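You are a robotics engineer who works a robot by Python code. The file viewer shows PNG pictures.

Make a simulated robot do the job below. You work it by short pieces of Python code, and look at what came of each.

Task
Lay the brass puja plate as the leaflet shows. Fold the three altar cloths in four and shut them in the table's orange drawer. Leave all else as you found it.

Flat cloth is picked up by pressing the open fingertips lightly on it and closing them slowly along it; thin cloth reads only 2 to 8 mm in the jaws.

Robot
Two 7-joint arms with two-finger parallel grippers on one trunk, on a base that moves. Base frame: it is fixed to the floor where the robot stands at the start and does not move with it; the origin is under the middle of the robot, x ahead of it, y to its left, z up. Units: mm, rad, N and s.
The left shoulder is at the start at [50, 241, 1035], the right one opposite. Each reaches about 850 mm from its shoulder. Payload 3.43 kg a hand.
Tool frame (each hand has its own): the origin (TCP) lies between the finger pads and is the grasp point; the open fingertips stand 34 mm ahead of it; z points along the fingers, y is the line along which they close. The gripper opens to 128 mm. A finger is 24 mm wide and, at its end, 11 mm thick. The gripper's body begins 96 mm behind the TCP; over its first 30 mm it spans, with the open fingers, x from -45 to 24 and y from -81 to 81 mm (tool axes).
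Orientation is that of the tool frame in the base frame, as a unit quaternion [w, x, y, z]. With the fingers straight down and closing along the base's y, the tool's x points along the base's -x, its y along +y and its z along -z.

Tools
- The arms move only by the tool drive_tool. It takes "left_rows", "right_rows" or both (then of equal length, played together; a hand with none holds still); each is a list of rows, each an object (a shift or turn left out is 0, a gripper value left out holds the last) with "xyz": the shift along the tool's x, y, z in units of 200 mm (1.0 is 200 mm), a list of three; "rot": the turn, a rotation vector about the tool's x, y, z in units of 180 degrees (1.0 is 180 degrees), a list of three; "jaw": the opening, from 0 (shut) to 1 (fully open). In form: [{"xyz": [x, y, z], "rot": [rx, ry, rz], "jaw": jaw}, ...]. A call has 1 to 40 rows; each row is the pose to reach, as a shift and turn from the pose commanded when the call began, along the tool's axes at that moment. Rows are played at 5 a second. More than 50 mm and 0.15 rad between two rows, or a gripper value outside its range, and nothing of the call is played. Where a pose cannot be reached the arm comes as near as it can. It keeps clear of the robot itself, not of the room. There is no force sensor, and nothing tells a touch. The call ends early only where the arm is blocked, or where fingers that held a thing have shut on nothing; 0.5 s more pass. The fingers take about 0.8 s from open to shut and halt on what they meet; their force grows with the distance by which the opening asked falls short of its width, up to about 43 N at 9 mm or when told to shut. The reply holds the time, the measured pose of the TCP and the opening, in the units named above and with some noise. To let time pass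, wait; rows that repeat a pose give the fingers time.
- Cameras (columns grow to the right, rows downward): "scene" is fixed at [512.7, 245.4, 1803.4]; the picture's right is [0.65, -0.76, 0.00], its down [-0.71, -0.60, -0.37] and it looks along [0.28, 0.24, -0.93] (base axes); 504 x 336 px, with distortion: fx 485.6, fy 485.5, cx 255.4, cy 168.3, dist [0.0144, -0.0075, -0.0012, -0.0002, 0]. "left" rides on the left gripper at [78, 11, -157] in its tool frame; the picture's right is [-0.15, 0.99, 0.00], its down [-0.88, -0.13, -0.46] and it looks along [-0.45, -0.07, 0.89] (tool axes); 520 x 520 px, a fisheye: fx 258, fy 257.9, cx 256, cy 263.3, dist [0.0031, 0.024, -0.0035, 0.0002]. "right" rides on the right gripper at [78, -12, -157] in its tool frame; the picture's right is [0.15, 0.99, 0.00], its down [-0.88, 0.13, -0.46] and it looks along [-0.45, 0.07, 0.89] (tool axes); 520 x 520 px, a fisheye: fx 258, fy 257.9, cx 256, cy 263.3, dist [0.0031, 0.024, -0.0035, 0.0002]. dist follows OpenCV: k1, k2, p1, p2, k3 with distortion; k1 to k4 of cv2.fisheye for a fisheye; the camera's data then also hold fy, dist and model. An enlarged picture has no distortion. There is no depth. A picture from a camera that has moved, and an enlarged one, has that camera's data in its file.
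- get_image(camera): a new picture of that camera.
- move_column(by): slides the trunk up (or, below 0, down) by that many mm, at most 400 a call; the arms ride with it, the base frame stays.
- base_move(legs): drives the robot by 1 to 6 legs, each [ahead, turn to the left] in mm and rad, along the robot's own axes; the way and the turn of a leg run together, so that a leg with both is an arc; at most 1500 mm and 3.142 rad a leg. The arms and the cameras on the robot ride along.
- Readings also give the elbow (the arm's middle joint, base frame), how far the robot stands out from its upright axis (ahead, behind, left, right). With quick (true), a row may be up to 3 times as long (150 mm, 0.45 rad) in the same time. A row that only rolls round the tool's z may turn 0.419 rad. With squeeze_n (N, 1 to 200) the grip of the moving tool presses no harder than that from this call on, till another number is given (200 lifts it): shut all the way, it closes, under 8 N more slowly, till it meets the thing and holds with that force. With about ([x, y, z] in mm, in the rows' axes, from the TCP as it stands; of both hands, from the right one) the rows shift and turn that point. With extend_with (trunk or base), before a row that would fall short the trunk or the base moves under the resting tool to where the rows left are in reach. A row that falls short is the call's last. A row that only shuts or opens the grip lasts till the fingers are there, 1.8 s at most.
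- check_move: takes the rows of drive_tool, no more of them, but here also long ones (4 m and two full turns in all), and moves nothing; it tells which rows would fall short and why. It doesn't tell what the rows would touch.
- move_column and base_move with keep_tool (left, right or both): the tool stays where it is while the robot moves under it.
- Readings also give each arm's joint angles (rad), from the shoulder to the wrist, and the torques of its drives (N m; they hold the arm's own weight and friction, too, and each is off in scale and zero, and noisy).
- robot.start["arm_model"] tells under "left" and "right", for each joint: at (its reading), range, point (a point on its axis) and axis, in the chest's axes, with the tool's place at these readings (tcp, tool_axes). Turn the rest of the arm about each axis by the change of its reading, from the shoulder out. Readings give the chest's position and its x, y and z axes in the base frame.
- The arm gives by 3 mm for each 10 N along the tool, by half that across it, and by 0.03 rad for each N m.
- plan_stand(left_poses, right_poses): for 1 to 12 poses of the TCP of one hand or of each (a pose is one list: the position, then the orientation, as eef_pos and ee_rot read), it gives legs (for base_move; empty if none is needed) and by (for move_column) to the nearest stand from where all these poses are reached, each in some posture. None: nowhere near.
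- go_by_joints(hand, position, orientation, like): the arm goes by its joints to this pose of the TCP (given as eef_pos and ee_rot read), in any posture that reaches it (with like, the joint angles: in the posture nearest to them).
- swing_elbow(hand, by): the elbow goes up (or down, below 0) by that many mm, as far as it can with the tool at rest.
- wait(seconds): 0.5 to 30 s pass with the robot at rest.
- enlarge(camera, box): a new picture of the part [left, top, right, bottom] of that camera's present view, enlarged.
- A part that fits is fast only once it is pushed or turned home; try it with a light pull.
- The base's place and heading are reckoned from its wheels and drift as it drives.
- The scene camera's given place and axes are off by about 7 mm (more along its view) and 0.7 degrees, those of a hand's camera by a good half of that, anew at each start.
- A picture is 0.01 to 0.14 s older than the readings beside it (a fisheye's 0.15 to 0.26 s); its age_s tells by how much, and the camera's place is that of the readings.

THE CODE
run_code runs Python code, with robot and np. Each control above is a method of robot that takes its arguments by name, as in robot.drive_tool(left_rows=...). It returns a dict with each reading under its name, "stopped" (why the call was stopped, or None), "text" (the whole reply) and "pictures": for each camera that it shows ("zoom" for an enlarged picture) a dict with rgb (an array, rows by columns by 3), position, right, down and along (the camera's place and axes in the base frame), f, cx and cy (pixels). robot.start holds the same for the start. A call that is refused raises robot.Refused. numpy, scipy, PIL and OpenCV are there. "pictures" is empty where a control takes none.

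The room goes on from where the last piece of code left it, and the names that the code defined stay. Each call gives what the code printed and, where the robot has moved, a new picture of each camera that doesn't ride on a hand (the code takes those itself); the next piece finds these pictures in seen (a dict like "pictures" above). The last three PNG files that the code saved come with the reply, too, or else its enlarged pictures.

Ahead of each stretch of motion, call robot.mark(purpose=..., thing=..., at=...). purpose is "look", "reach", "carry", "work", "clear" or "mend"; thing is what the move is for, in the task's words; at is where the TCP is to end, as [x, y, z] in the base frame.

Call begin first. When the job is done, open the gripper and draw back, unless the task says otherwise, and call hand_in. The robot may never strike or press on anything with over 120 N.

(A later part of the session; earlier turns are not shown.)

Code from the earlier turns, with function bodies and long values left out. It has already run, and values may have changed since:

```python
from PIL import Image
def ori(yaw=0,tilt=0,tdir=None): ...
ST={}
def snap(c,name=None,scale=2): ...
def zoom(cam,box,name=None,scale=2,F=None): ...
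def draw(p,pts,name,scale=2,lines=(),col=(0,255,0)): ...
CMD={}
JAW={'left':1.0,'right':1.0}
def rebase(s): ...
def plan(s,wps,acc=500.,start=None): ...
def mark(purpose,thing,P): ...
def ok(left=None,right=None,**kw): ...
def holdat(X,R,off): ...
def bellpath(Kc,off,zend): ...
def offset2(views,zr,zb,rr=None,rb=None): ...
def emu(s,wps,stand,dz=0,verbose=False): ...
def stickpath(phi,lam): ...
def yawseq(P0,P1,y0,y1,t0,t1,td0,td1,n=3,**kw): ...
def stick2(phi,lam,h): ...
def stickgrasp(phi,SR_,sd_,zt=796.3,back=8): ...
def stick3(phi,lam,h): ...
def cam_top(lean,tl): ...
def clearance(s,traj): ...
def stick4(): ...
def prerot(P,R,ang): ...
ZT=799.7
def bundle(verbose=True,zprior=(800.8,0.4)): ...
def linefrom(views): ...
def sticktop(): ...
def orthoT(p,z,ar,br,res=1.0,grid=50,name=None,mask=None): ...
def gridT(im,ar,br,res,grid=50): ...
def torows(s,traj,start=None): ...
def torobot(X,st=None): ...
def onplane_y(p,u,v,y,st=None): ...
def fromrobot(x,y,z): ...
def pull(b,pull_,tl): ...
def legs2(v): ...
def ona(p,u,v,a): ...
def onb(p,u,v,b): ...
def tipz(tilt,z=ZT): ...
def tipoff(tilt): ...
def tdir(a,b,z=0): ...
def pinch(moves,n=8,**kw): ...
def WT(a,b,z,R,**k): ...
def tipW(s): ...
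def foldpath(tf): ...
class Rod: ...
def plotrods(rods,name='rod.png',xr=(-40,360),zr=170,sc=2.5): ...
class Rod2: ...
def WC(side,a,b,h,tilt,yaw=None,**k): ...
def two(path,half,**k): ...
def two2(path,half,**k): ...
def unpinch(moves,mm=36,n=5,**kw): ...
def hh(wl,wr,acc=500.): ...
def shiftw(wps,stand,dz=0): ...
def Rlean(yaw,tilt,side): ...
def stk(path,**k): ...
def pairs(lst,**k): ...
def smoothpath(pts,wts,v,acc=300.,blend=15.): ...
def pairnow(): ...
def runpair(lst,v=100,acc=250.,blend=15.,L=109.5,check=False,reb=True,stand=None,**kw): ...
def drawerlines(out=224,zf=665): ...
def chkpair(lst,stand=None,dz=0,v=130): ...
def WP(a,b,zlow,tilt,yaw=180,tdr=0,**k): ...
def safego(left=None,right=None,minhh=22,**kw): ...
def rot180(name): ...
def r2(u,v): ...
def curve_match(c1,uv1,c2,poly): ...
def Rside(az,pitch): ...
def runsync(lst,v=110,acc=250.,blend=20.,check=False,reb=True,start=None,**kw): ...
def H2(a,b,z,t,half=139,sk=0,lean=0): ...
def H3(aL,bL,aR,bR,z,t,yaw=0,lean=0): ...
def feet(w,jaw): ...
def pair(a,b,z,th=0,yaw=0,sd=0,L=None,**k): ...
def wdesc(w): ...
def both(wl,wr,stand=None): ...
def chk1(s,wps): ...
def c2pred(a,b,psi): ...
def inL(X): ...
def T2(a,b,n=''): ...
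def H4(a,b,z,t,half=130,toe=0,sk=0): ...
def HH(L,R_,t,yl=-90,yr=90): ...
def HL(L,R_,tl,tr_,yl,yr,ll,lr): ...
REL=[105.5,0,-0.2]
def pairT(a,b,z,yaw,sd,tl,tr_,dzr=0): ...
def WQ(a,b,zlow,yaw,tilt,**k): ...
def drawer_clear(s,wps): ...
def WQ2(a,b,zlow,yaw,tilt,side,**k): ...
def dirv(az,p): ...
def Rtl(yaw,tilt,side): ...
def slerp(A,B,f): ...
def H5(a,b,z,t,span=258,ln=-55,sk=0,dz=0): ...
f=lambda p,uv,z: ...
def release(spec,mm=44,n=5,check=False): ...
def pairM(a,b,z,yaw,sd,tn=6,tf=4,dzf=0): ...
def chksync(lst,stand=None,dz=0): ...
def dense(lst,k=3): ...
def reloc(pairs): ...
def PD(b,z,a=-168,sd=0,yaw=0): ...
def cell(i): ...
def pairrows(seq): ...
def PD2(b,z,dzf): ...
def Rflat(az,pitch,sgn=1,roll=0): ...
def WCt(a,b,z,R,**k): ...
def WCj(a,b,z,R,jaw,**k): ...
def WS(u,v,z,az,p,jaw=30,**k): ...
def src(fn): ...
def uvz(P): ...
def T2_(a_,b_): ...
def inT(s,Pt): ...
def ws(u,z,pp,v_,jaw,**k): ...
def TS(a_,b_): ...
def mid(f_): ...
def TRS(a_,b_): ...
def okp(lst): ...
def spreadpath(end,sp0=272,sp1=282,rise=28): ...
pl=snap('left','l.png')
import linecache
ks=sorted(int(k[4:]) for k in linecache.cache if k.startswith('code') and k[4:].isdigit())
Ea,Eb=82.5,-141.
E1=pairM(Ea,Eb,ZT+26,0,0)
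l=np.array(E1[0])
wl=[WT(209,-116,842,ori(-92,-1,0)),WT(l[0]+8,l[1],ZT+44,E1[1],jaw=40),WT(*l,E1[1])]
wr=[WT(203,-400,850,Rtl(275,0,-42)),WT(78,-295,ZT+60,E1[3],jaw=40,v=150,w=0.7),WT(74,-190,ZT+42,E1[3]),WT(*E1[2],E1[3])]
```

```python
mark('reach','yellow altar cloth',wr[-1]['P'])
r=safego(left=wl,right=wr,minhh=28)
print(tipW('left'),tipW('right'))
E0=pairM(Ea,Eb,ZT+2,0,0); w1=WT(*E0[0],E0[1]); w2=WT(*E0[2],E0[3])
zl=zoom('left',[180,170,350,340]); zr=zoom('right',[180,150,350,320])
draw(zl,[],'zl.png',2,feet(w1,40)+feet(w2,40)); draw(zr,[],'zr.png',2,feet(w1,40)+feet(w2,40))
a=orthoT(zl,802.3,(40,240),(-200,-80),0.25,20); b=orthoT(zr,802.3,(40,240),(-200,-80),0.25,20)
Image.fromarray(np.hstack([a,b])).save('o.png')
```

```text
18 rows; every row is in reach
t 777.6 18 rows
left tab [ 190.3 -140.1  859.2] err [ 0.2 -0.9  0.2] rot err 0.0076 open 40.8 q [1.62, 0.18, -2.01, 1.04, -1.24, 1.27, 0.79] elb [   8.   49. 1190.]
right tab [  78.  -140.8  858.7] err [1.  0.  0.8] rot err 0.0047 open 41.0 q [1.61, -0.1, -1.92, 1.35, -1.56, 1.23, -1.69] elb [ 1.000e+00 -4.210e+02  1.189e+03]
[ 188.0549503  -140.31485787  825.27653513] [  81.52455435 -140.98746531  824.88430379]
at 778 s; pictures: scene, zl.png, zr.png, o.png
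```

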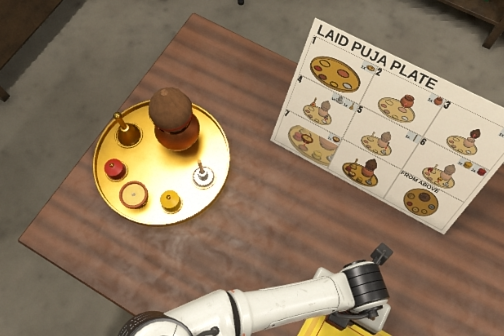

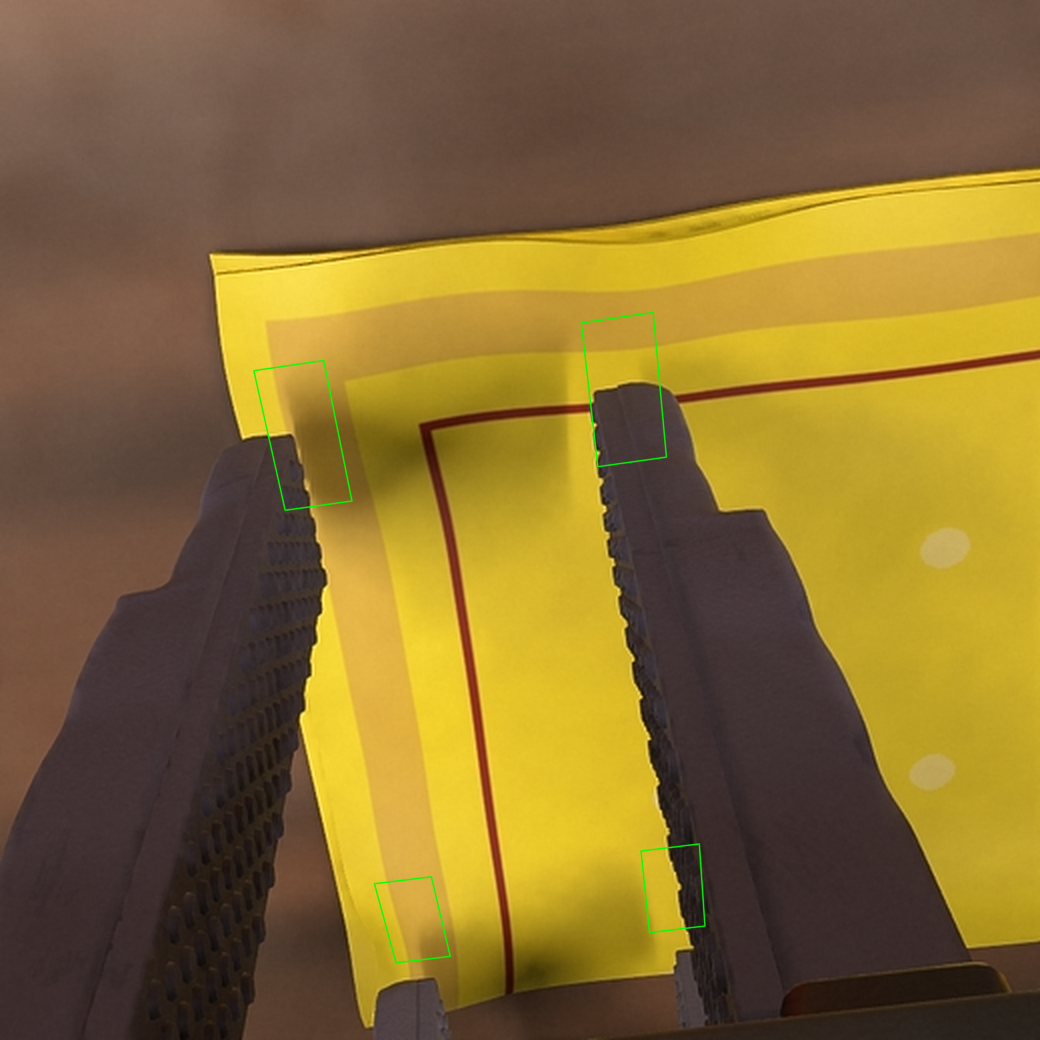

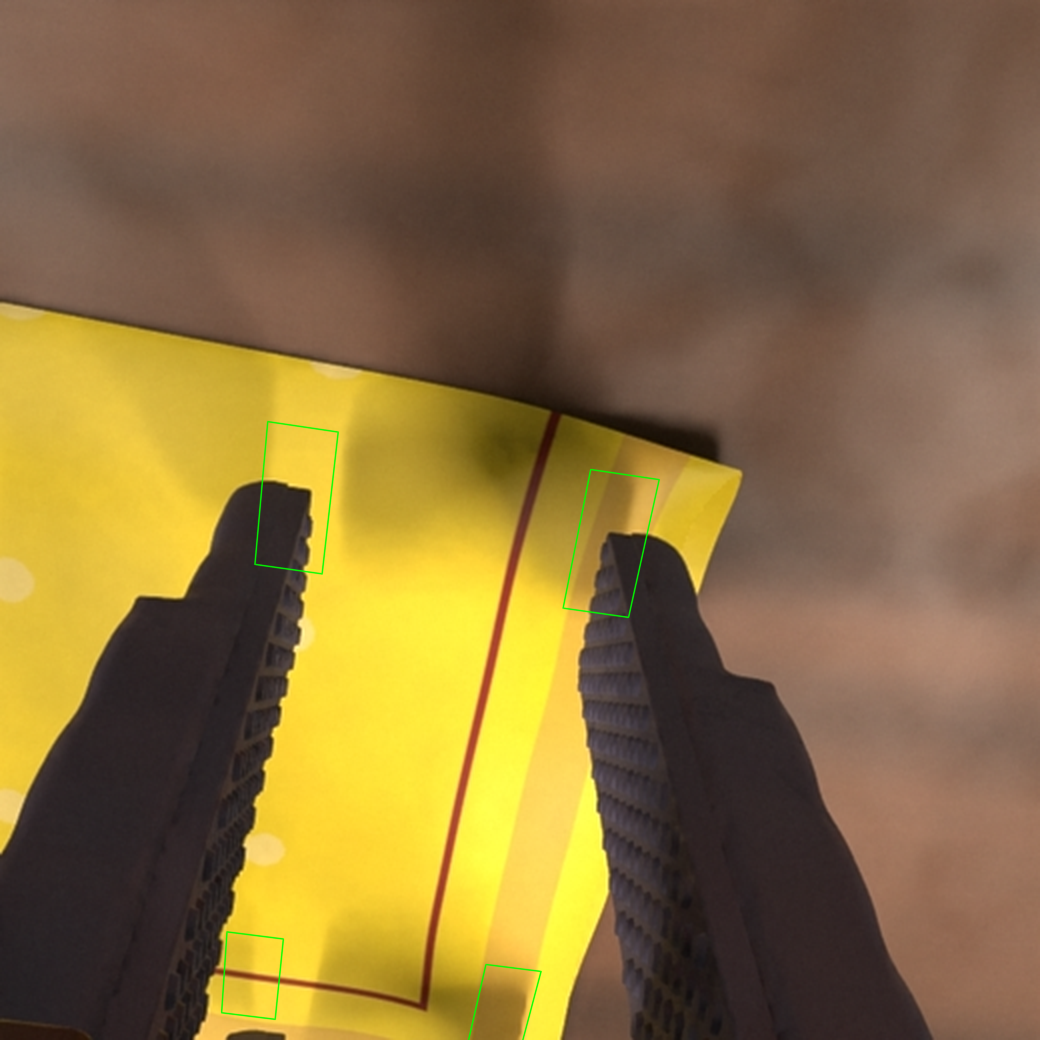

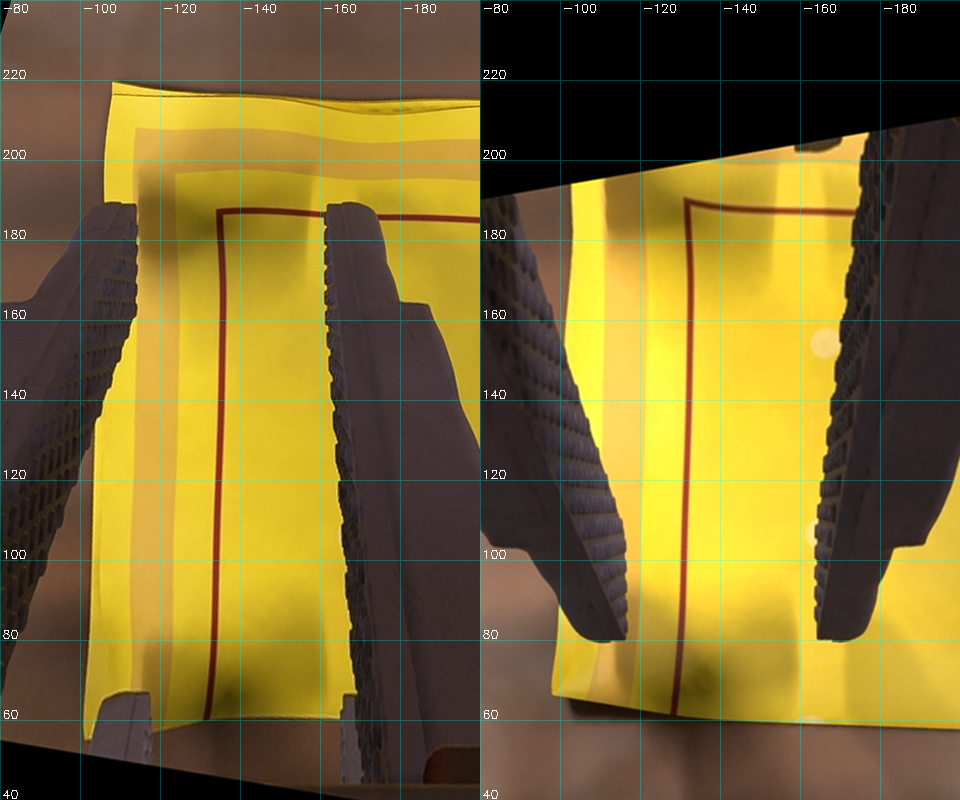

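```python
Ea,Eb,EY=82.5,-137.5,-1.2
q1=pairM(Ea,Eb,ZT+10,EY,0); q2=pairM(Ea,Eb,ZT+1.6,EY,0)
wl=[WT(*q1[0],q1[1],v=45,blend=4),WT(*q2[0],q2[1],v=22,blend=0)]; wr=[WT(*q1[2],q1[3],v=45,blend=4),WT(*q2[2],q2[3],v=22,blend=0)]
print([w['jaw'] for w in wl+wr],JAW)
mark('reach','yellow altar cloth',wr[-1]['P'])
r=safego(left=wl,right=wr,acc=150.)
print(tipW('left')-[0,0,ZT],tipW('right')-[0,0,ZT])
zl=zoom('left',[180,170,350,340],'zl.png'); zr=zoom('right',[180,150,350,320],'zr.png')
```

```text
[None, None, None, None] {'left': np.float64(0.3125), 'right': np.float64(0.3125)}
4 rows; every row is in reach
t 779.2 4 rows
left tab [ 191.3 -140.5  837.4] err [-1.   0.6 -2.4] rot err 0.004 open 39.8 q [1.58, 0.16, -2.02, 0.99, -1.26, 1.25, 0.75] elb [   9.   42. 1176.]
right tab [  79.4 -137.1  837.3] err [-0.4 -0.4 -2.2] rot err 0.0109 open 37.0 q [1.57, -0.12, -1.94, 1.32, -1.59, 1.19, -1.66] elb [ 1.000e+00 -4.170e+02  1.175e+03]
[ 188.94951944 -140.4624866     3.77890699] [  83.10037627 -136.91921686    3.8027714 ]
at 779 s; pictures: scene, zl.png, zr.png
```

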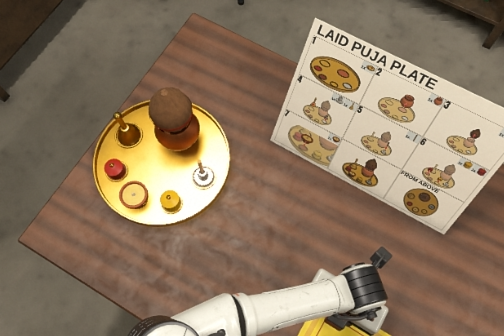

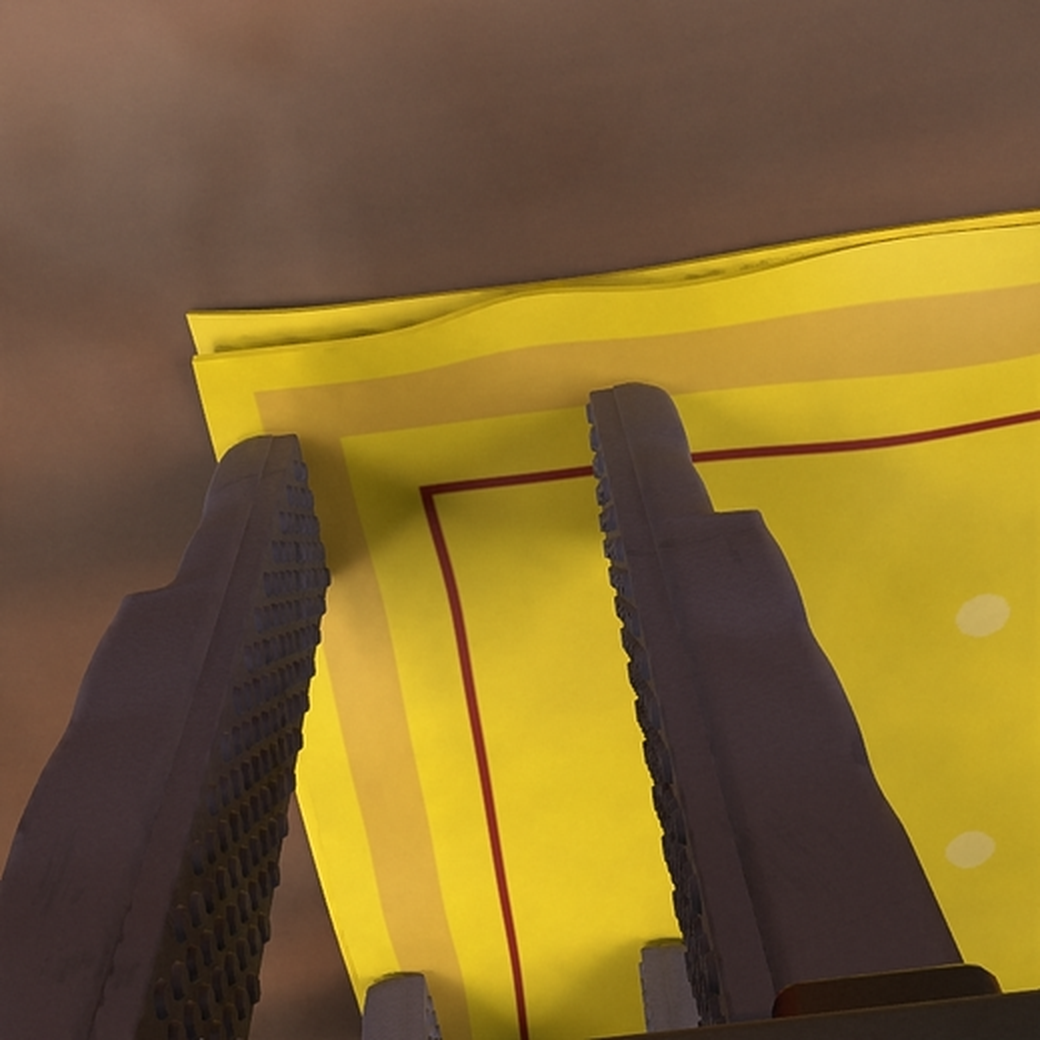

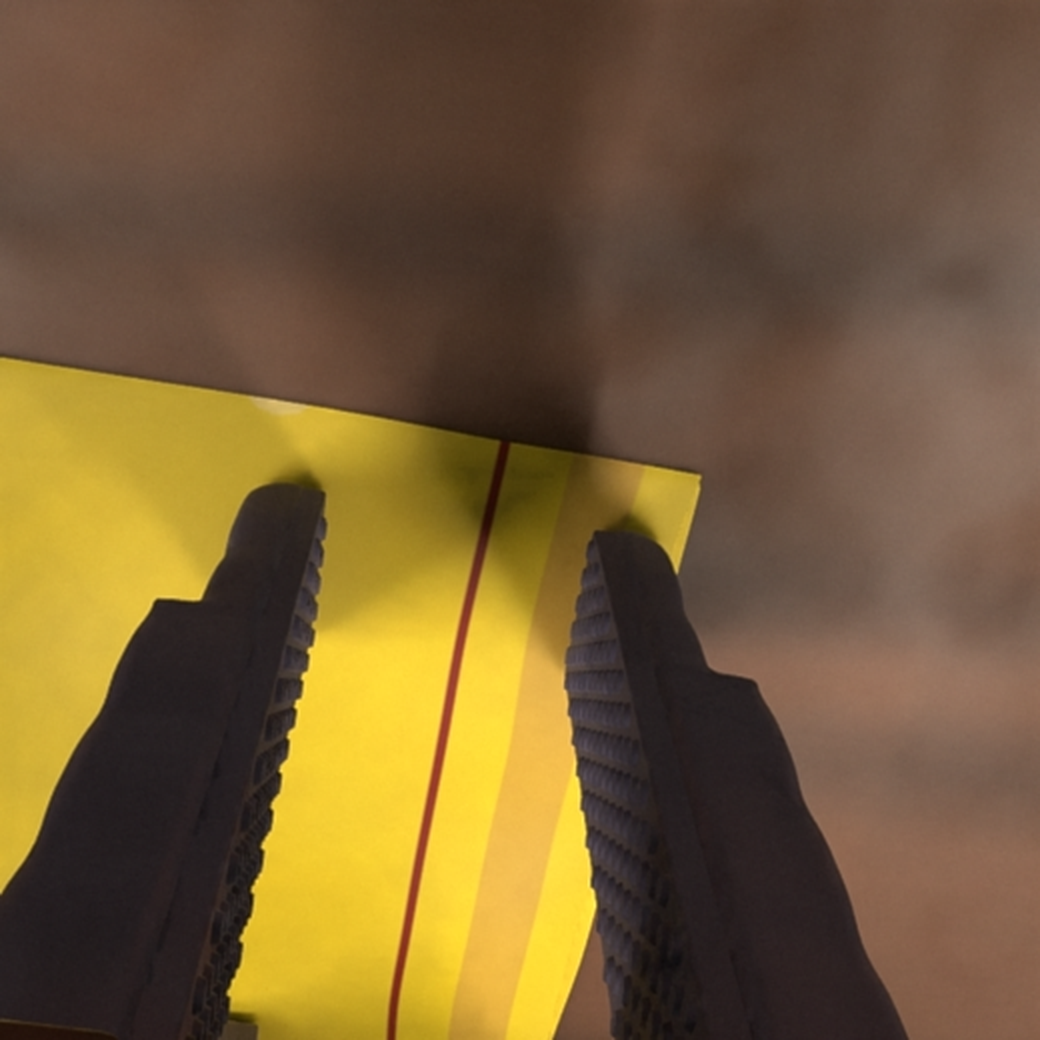

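```python
JAW['right']=37/128.
d=tdir(-0.3,-15,0)
mark('work','yellow altar cloth',CMD['right'][0]+d)
r=pinch({'left':d,'right':d},n=9)
print(tipW('left')-[0,0,ZT],tipW('right')-[0,0,ZT])
zl=zoom('left',[200,190,330,320],'zl.png'); zr=zoom('right',[200,170,330,300],'zr.png')
```

```text
t 786.5 10 rows
left tab [ 190.4 -154.7  837.5] err [-0.4 -0.1 -2.5] rot err 0.0056 open 4.8 q [1.57, 0.12, -2.01, 0.96, -1.25, 1.26, 0.75] elb [   9.   30. 1173.]
right tab [  79.5 -151.   837.4] err [-0.6 -1.5 -2.3] rot err 0.0102 open 2.4 q [1.58, -0.07, -1.95, 1.37, -1.6, 1.18, -1.66] elb [   3. -430. 1178.]
[ 188.0303575  -154.66567219    3.88394566] [  83.33402151 -150.87927622    3.91658823]
at 787 s; pictures: scene, zl.png, zr.png
```

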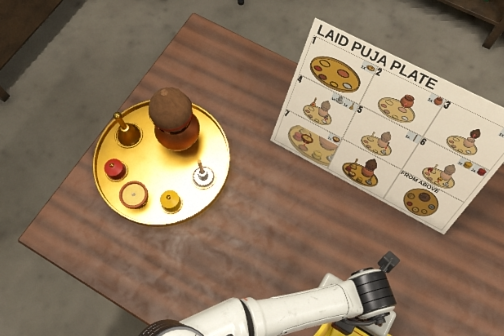

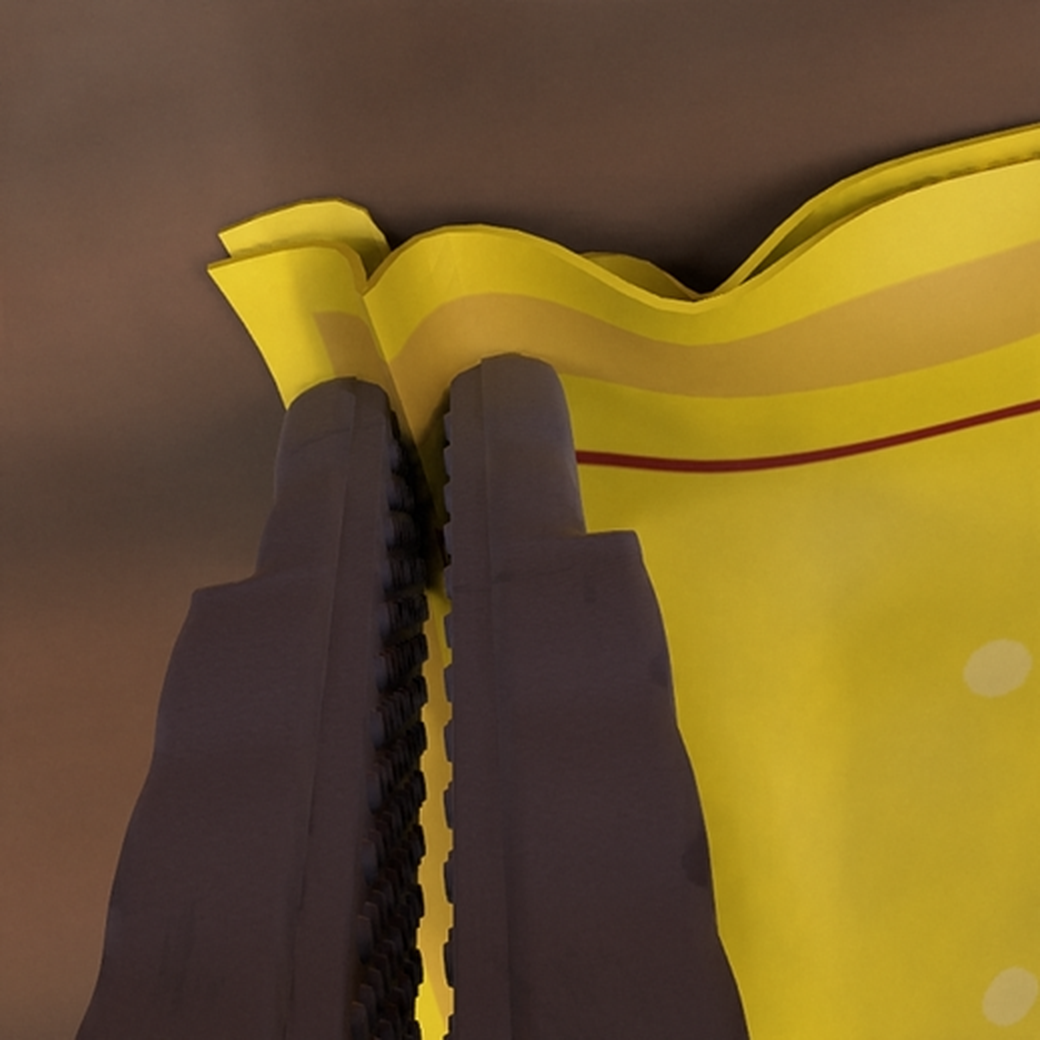

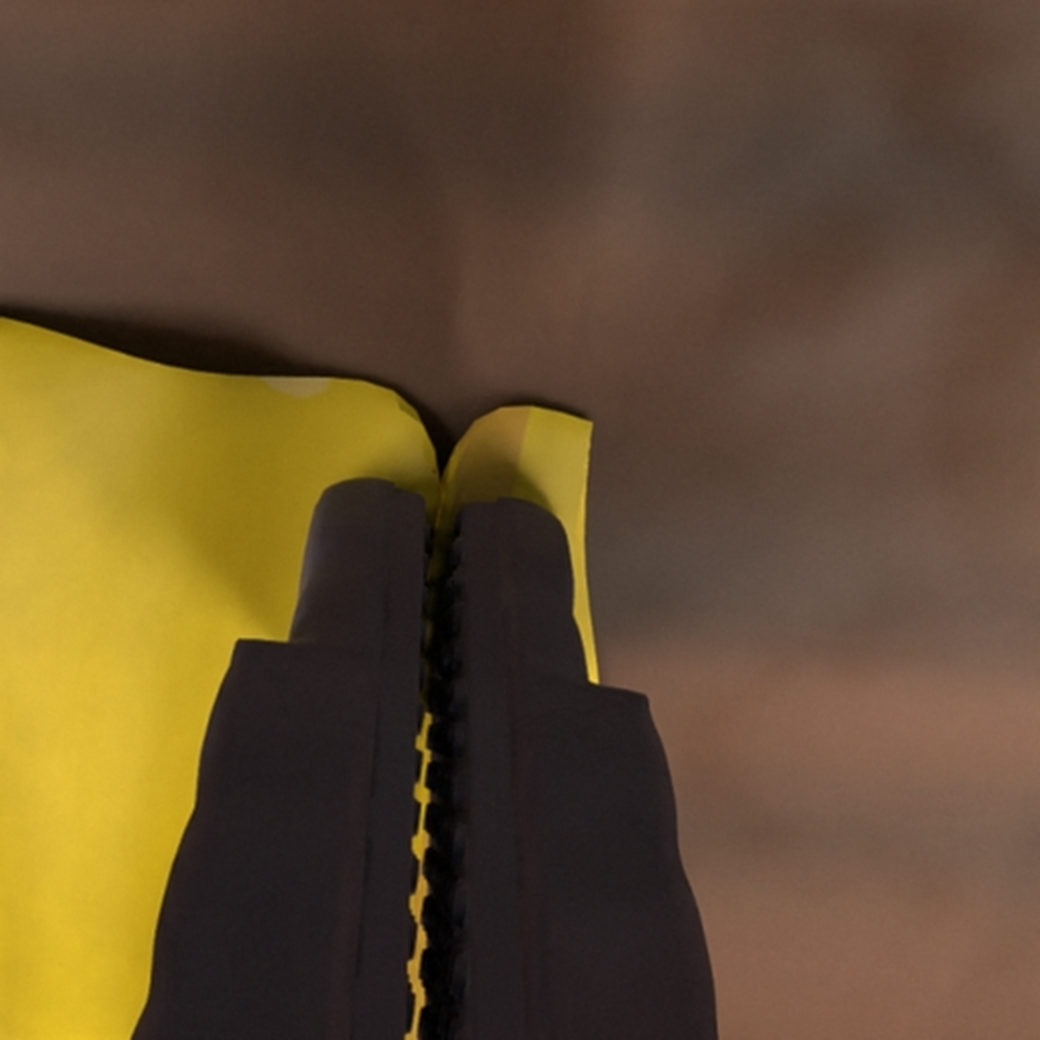

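```python
pl=snap('left','l.png'); pr=snap('right','r.png')
a=orthoT(pl,803,(30,240),(-440,-80),0.5,20); b=orthoT(pr,803,(30,240),(-440,-80),0.5,20)
Image.fromarray(np.vstack([a,b])).save('o.png')
print(ST['text'][:900])
```

```text
t: 786.5
left_eef_pos: [678.9, 159.3, 837.5]
left_ee_rot: [0.003, 0.997, 0.066, -0.035]
left_opening: 4.8
left_joint angles: [1.567, 0.12, -2.012, 0.96, -1.255, 1.26, 0.754]
left_joint torques: [15.76, -0.37, 4.56, -0.54, 0.24, -0.32, 0.18]
left_elbow: [457.0, 315.0, 1173.0]
right_eef_pos: [568.8, 145.4, 837.4]
right_ee_rot: [0.056, -0.069, 0.996, 0.007]
right_opening: 2.4
right_joint angles: [1.58, -0.073, -1.95, 1.372, -1.602, 1.183, -1.656]
right_joint torques: [11.91, 0.84, 3.52, 0.13, 0.14, 0.42, 0.03]
right_elbow: [526.0, -140.0, 1178.0]
left joints allow a turn about the tool's z of: [3.665, -2.269]
right joints allow a turn about the tool's z of: [4.712, -1.222]
trunk travel left (down, up): [-354.0, 47.0]
robot x, y, heading: [142.9, 2.5, 0.155]
stands out: [670.0, 280.0, 340.0, 300.0]
chest position: [141.0, 2.2, 1182.8]
chest axes: [[0.9882, 0.1533, 0.0008], [-0.1533, 0.9882,
at 787 s; pictures: l.png, r.png, o.png
```

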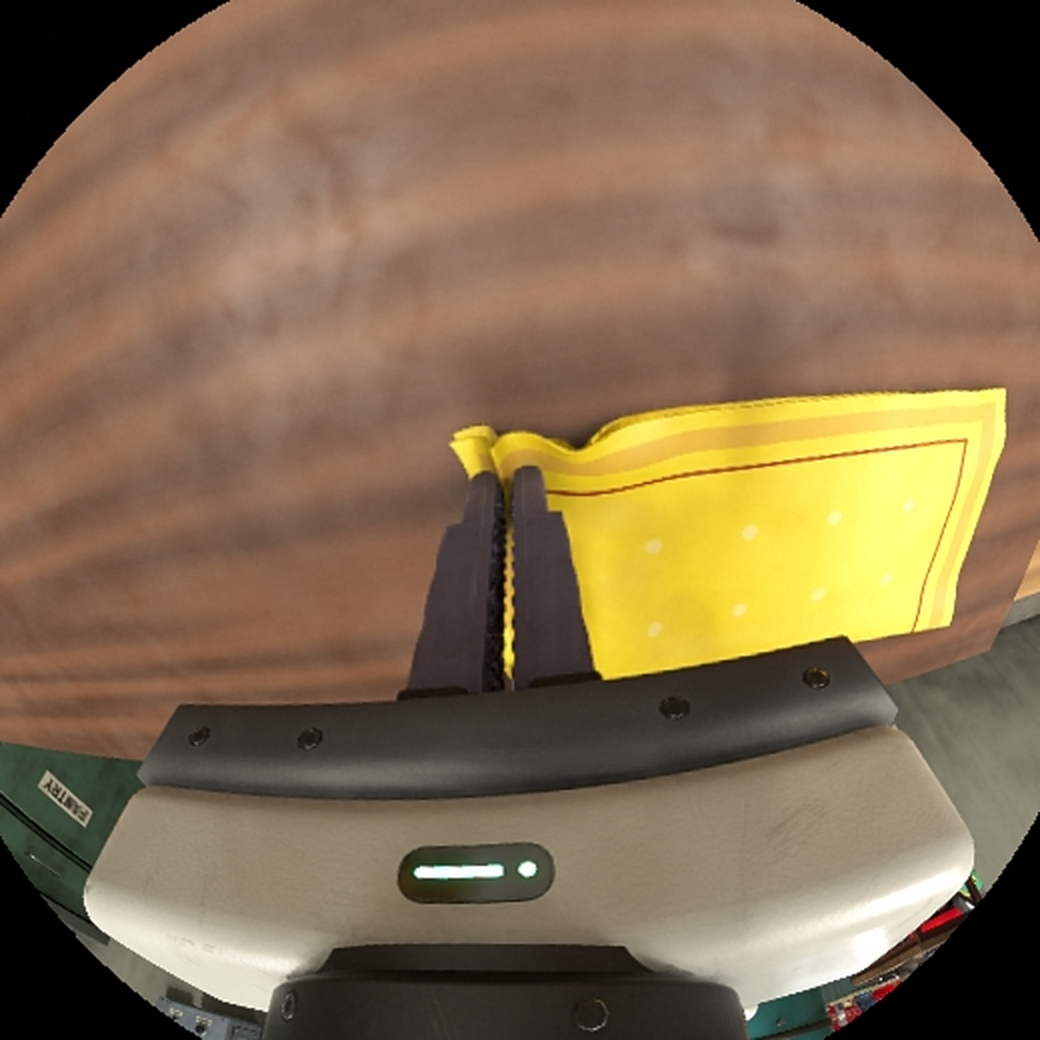

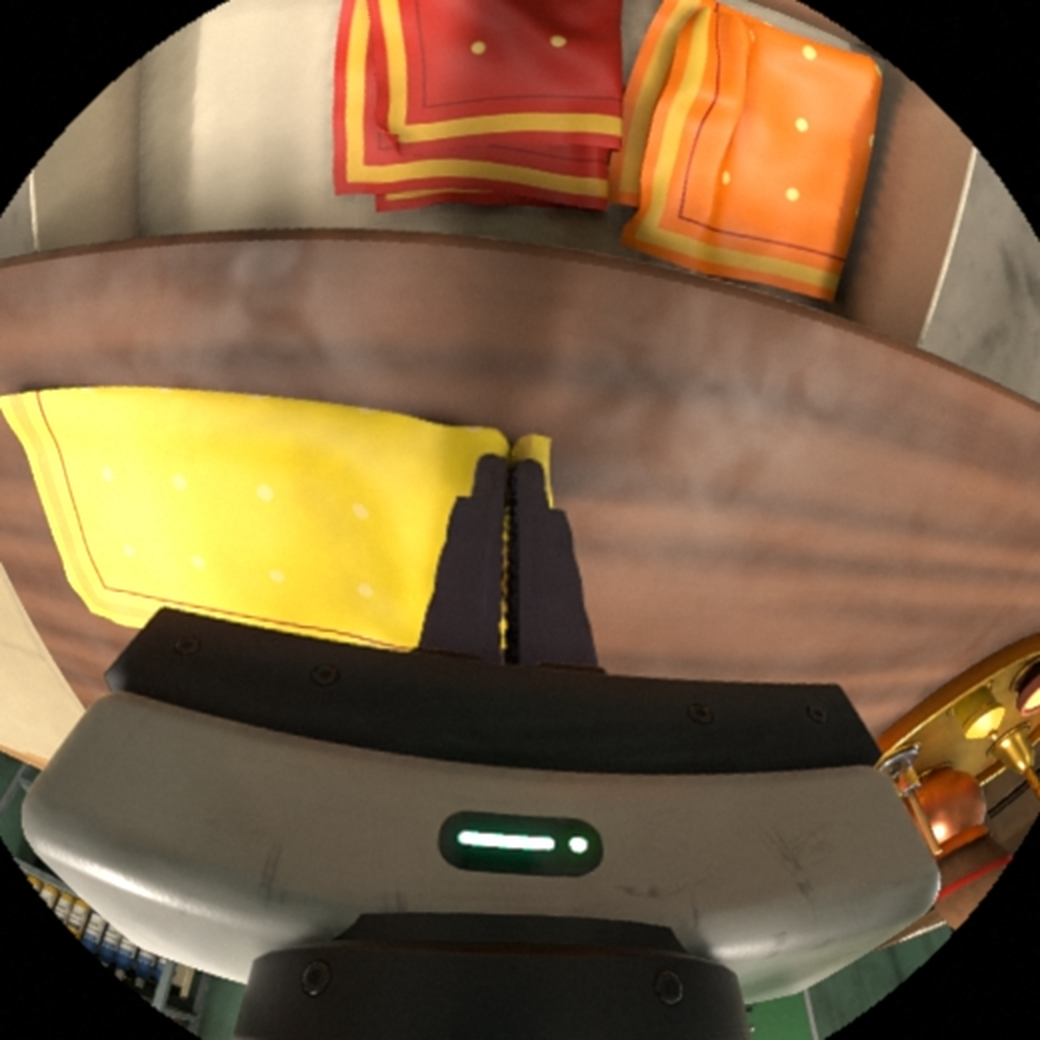

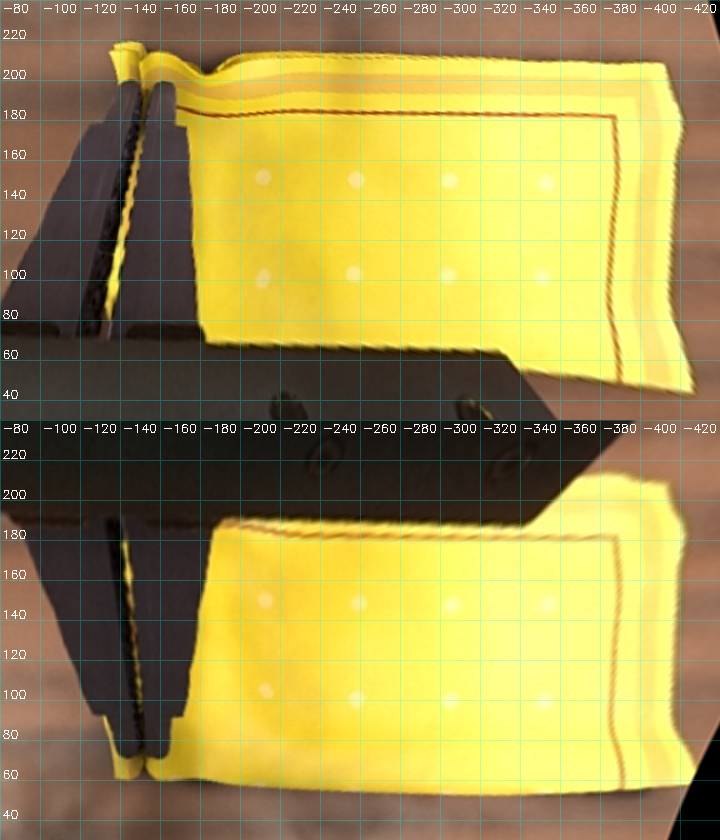

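```python
zl=zoom('left',[400,180,520,330],'zl.png'); zr=zoom('right',[0,180,130,330],'zr.png'); z3=zoom('right',[150,0,450,160],'z3.png')
```

```text
at 787 s; pictures: zl.png, zr.png, z3.png
```

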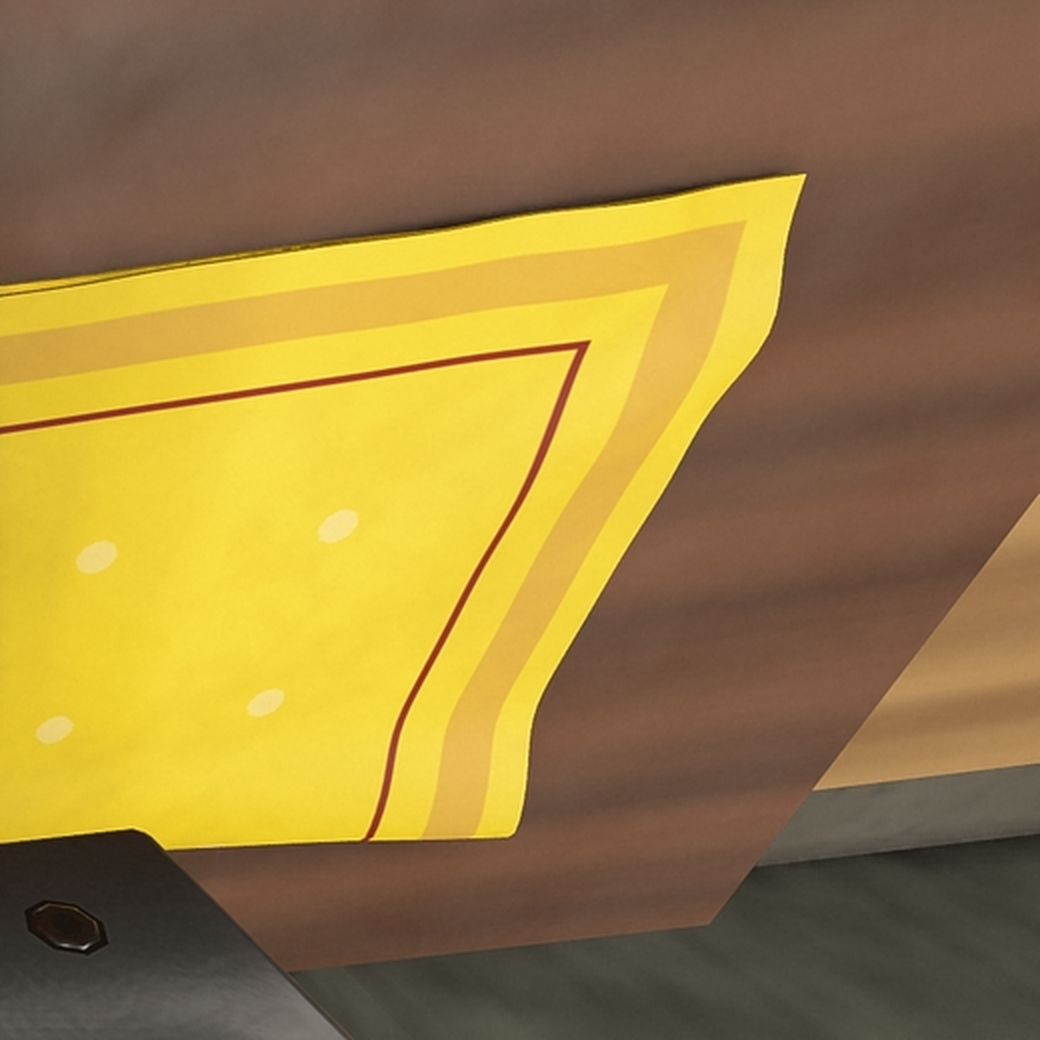

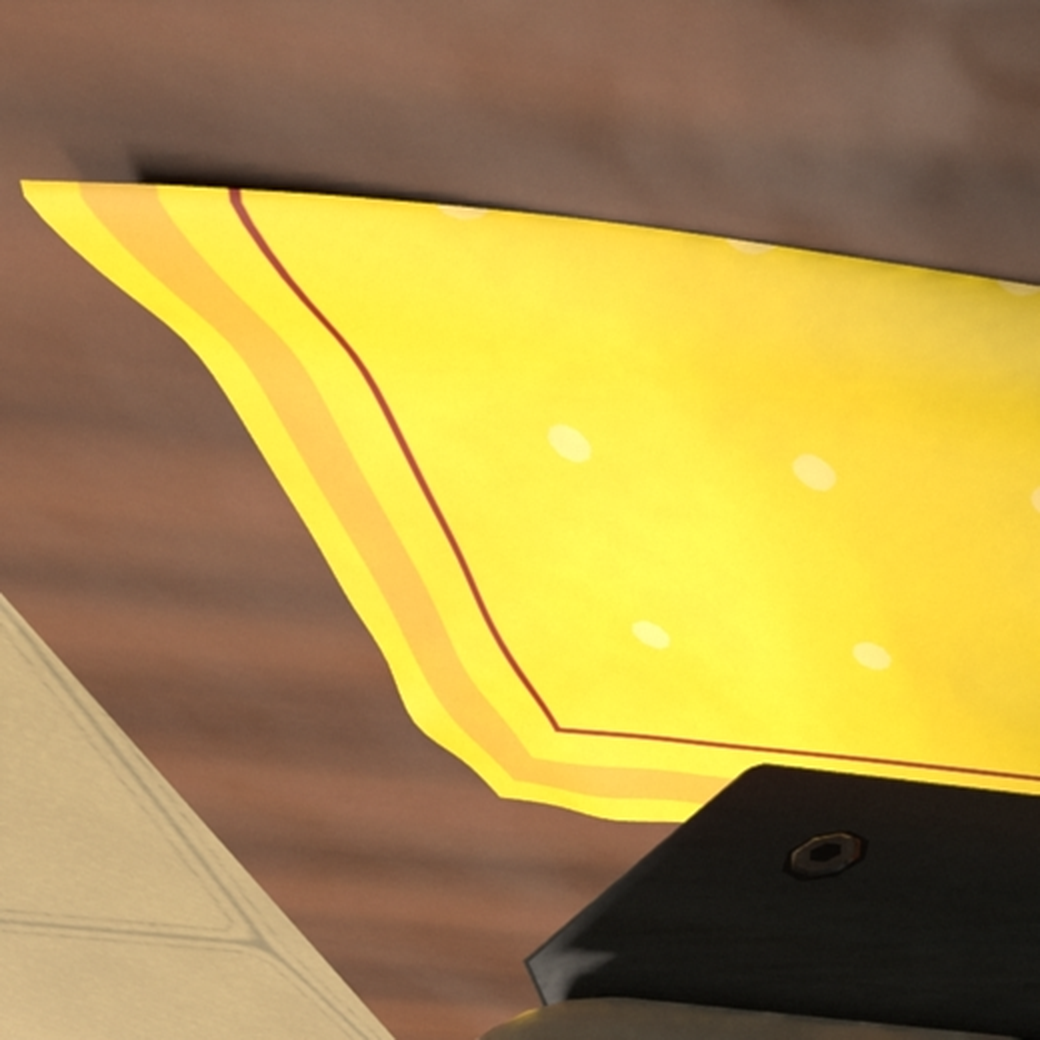

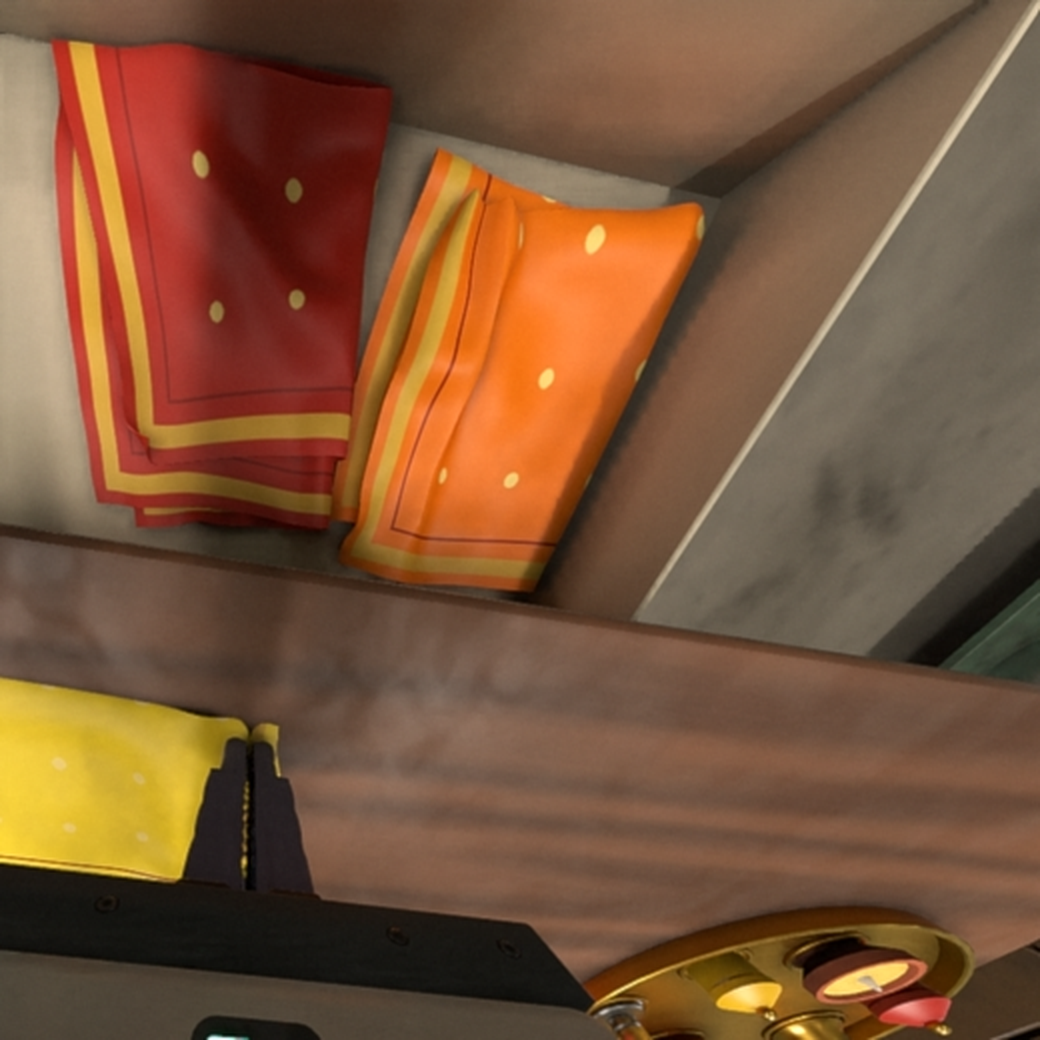

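```python
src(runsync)
up=[pairM(82,-153,ZT+16,-1.2,0),pairM(80,-170,ZT+70,-1,0),pairM(76,-205,ZT+135,-0.5,0)]
print(chksync(dense(up)))
mark('carry','yellow altar cloth',WT(*pairM(25,-250,ZT+318,0,0)[2],up[-1][3])['P'])
runsync(up,v=75,blend=15)
pl=snap('left','l.png'); pr=snap('right'); zl=zoom('left',[190,150,370,330],'zl.png',F=pl); zr=zoom('right',[150,130,330,310],'zr.png',F=pr)
```

```text
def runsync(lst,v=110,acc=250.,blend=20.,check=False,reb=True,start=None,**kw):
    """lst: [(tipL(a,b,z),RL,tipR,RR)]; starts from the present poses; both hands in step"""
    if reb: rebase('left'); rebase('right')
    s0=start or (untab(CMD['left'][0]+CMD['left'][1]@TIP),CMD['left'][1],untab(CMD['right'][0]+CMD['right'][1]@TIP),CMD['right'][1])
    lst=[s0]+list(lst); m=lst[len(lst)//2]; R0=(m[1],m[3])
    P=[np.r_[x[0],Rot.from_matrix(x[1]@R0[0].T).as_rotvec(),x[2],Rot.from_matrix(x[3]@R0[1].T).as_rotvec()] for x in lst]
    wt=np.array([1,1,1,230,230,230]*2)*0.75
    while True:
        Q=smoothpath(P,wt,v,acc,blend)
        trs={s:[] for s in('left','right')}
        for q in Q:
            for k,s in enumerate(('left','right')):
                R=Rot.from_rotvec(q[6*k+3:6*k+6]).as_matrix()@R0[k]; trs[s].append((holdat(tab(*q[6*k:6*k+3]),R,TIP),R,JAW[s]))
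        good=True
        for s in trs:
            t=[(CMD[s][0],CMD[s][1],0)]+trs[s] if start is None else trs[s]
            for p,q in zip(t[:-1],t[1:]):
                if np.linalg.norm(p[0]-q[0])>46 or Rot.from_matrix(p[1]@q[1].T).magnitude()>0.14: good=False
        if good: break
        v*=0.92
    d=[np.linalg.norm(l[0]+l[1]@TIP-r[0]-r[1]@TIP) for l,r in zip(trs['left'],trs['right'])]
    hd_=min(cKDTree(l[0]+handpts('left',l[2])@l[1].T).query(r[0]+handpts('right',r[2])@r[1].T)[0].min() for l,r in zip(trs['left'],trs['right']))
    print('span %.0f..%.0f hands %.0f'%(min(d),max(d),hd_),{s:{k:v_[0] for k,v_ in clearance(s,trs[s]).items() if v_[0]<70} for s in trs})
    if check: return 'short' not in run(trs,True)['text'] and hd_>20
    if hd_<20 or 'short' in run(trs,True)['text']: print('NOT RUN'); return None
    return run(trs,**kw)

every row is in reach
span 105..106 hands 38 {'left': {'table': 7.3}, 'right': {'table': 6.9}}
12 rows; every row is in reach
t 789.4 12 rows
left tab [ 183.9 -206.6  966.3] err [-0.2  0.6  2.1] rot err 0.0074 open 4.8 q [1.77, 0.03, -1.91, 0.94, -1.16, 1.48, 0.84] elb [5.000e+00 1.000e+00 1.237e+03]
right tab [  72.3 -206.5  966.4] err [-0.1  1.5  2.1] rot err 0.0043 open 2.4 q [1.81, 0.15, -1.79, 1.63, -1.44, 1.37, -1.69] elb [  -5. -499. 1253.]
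at 789 s; pictures: scene, l.png, zl.png, zr.png
```

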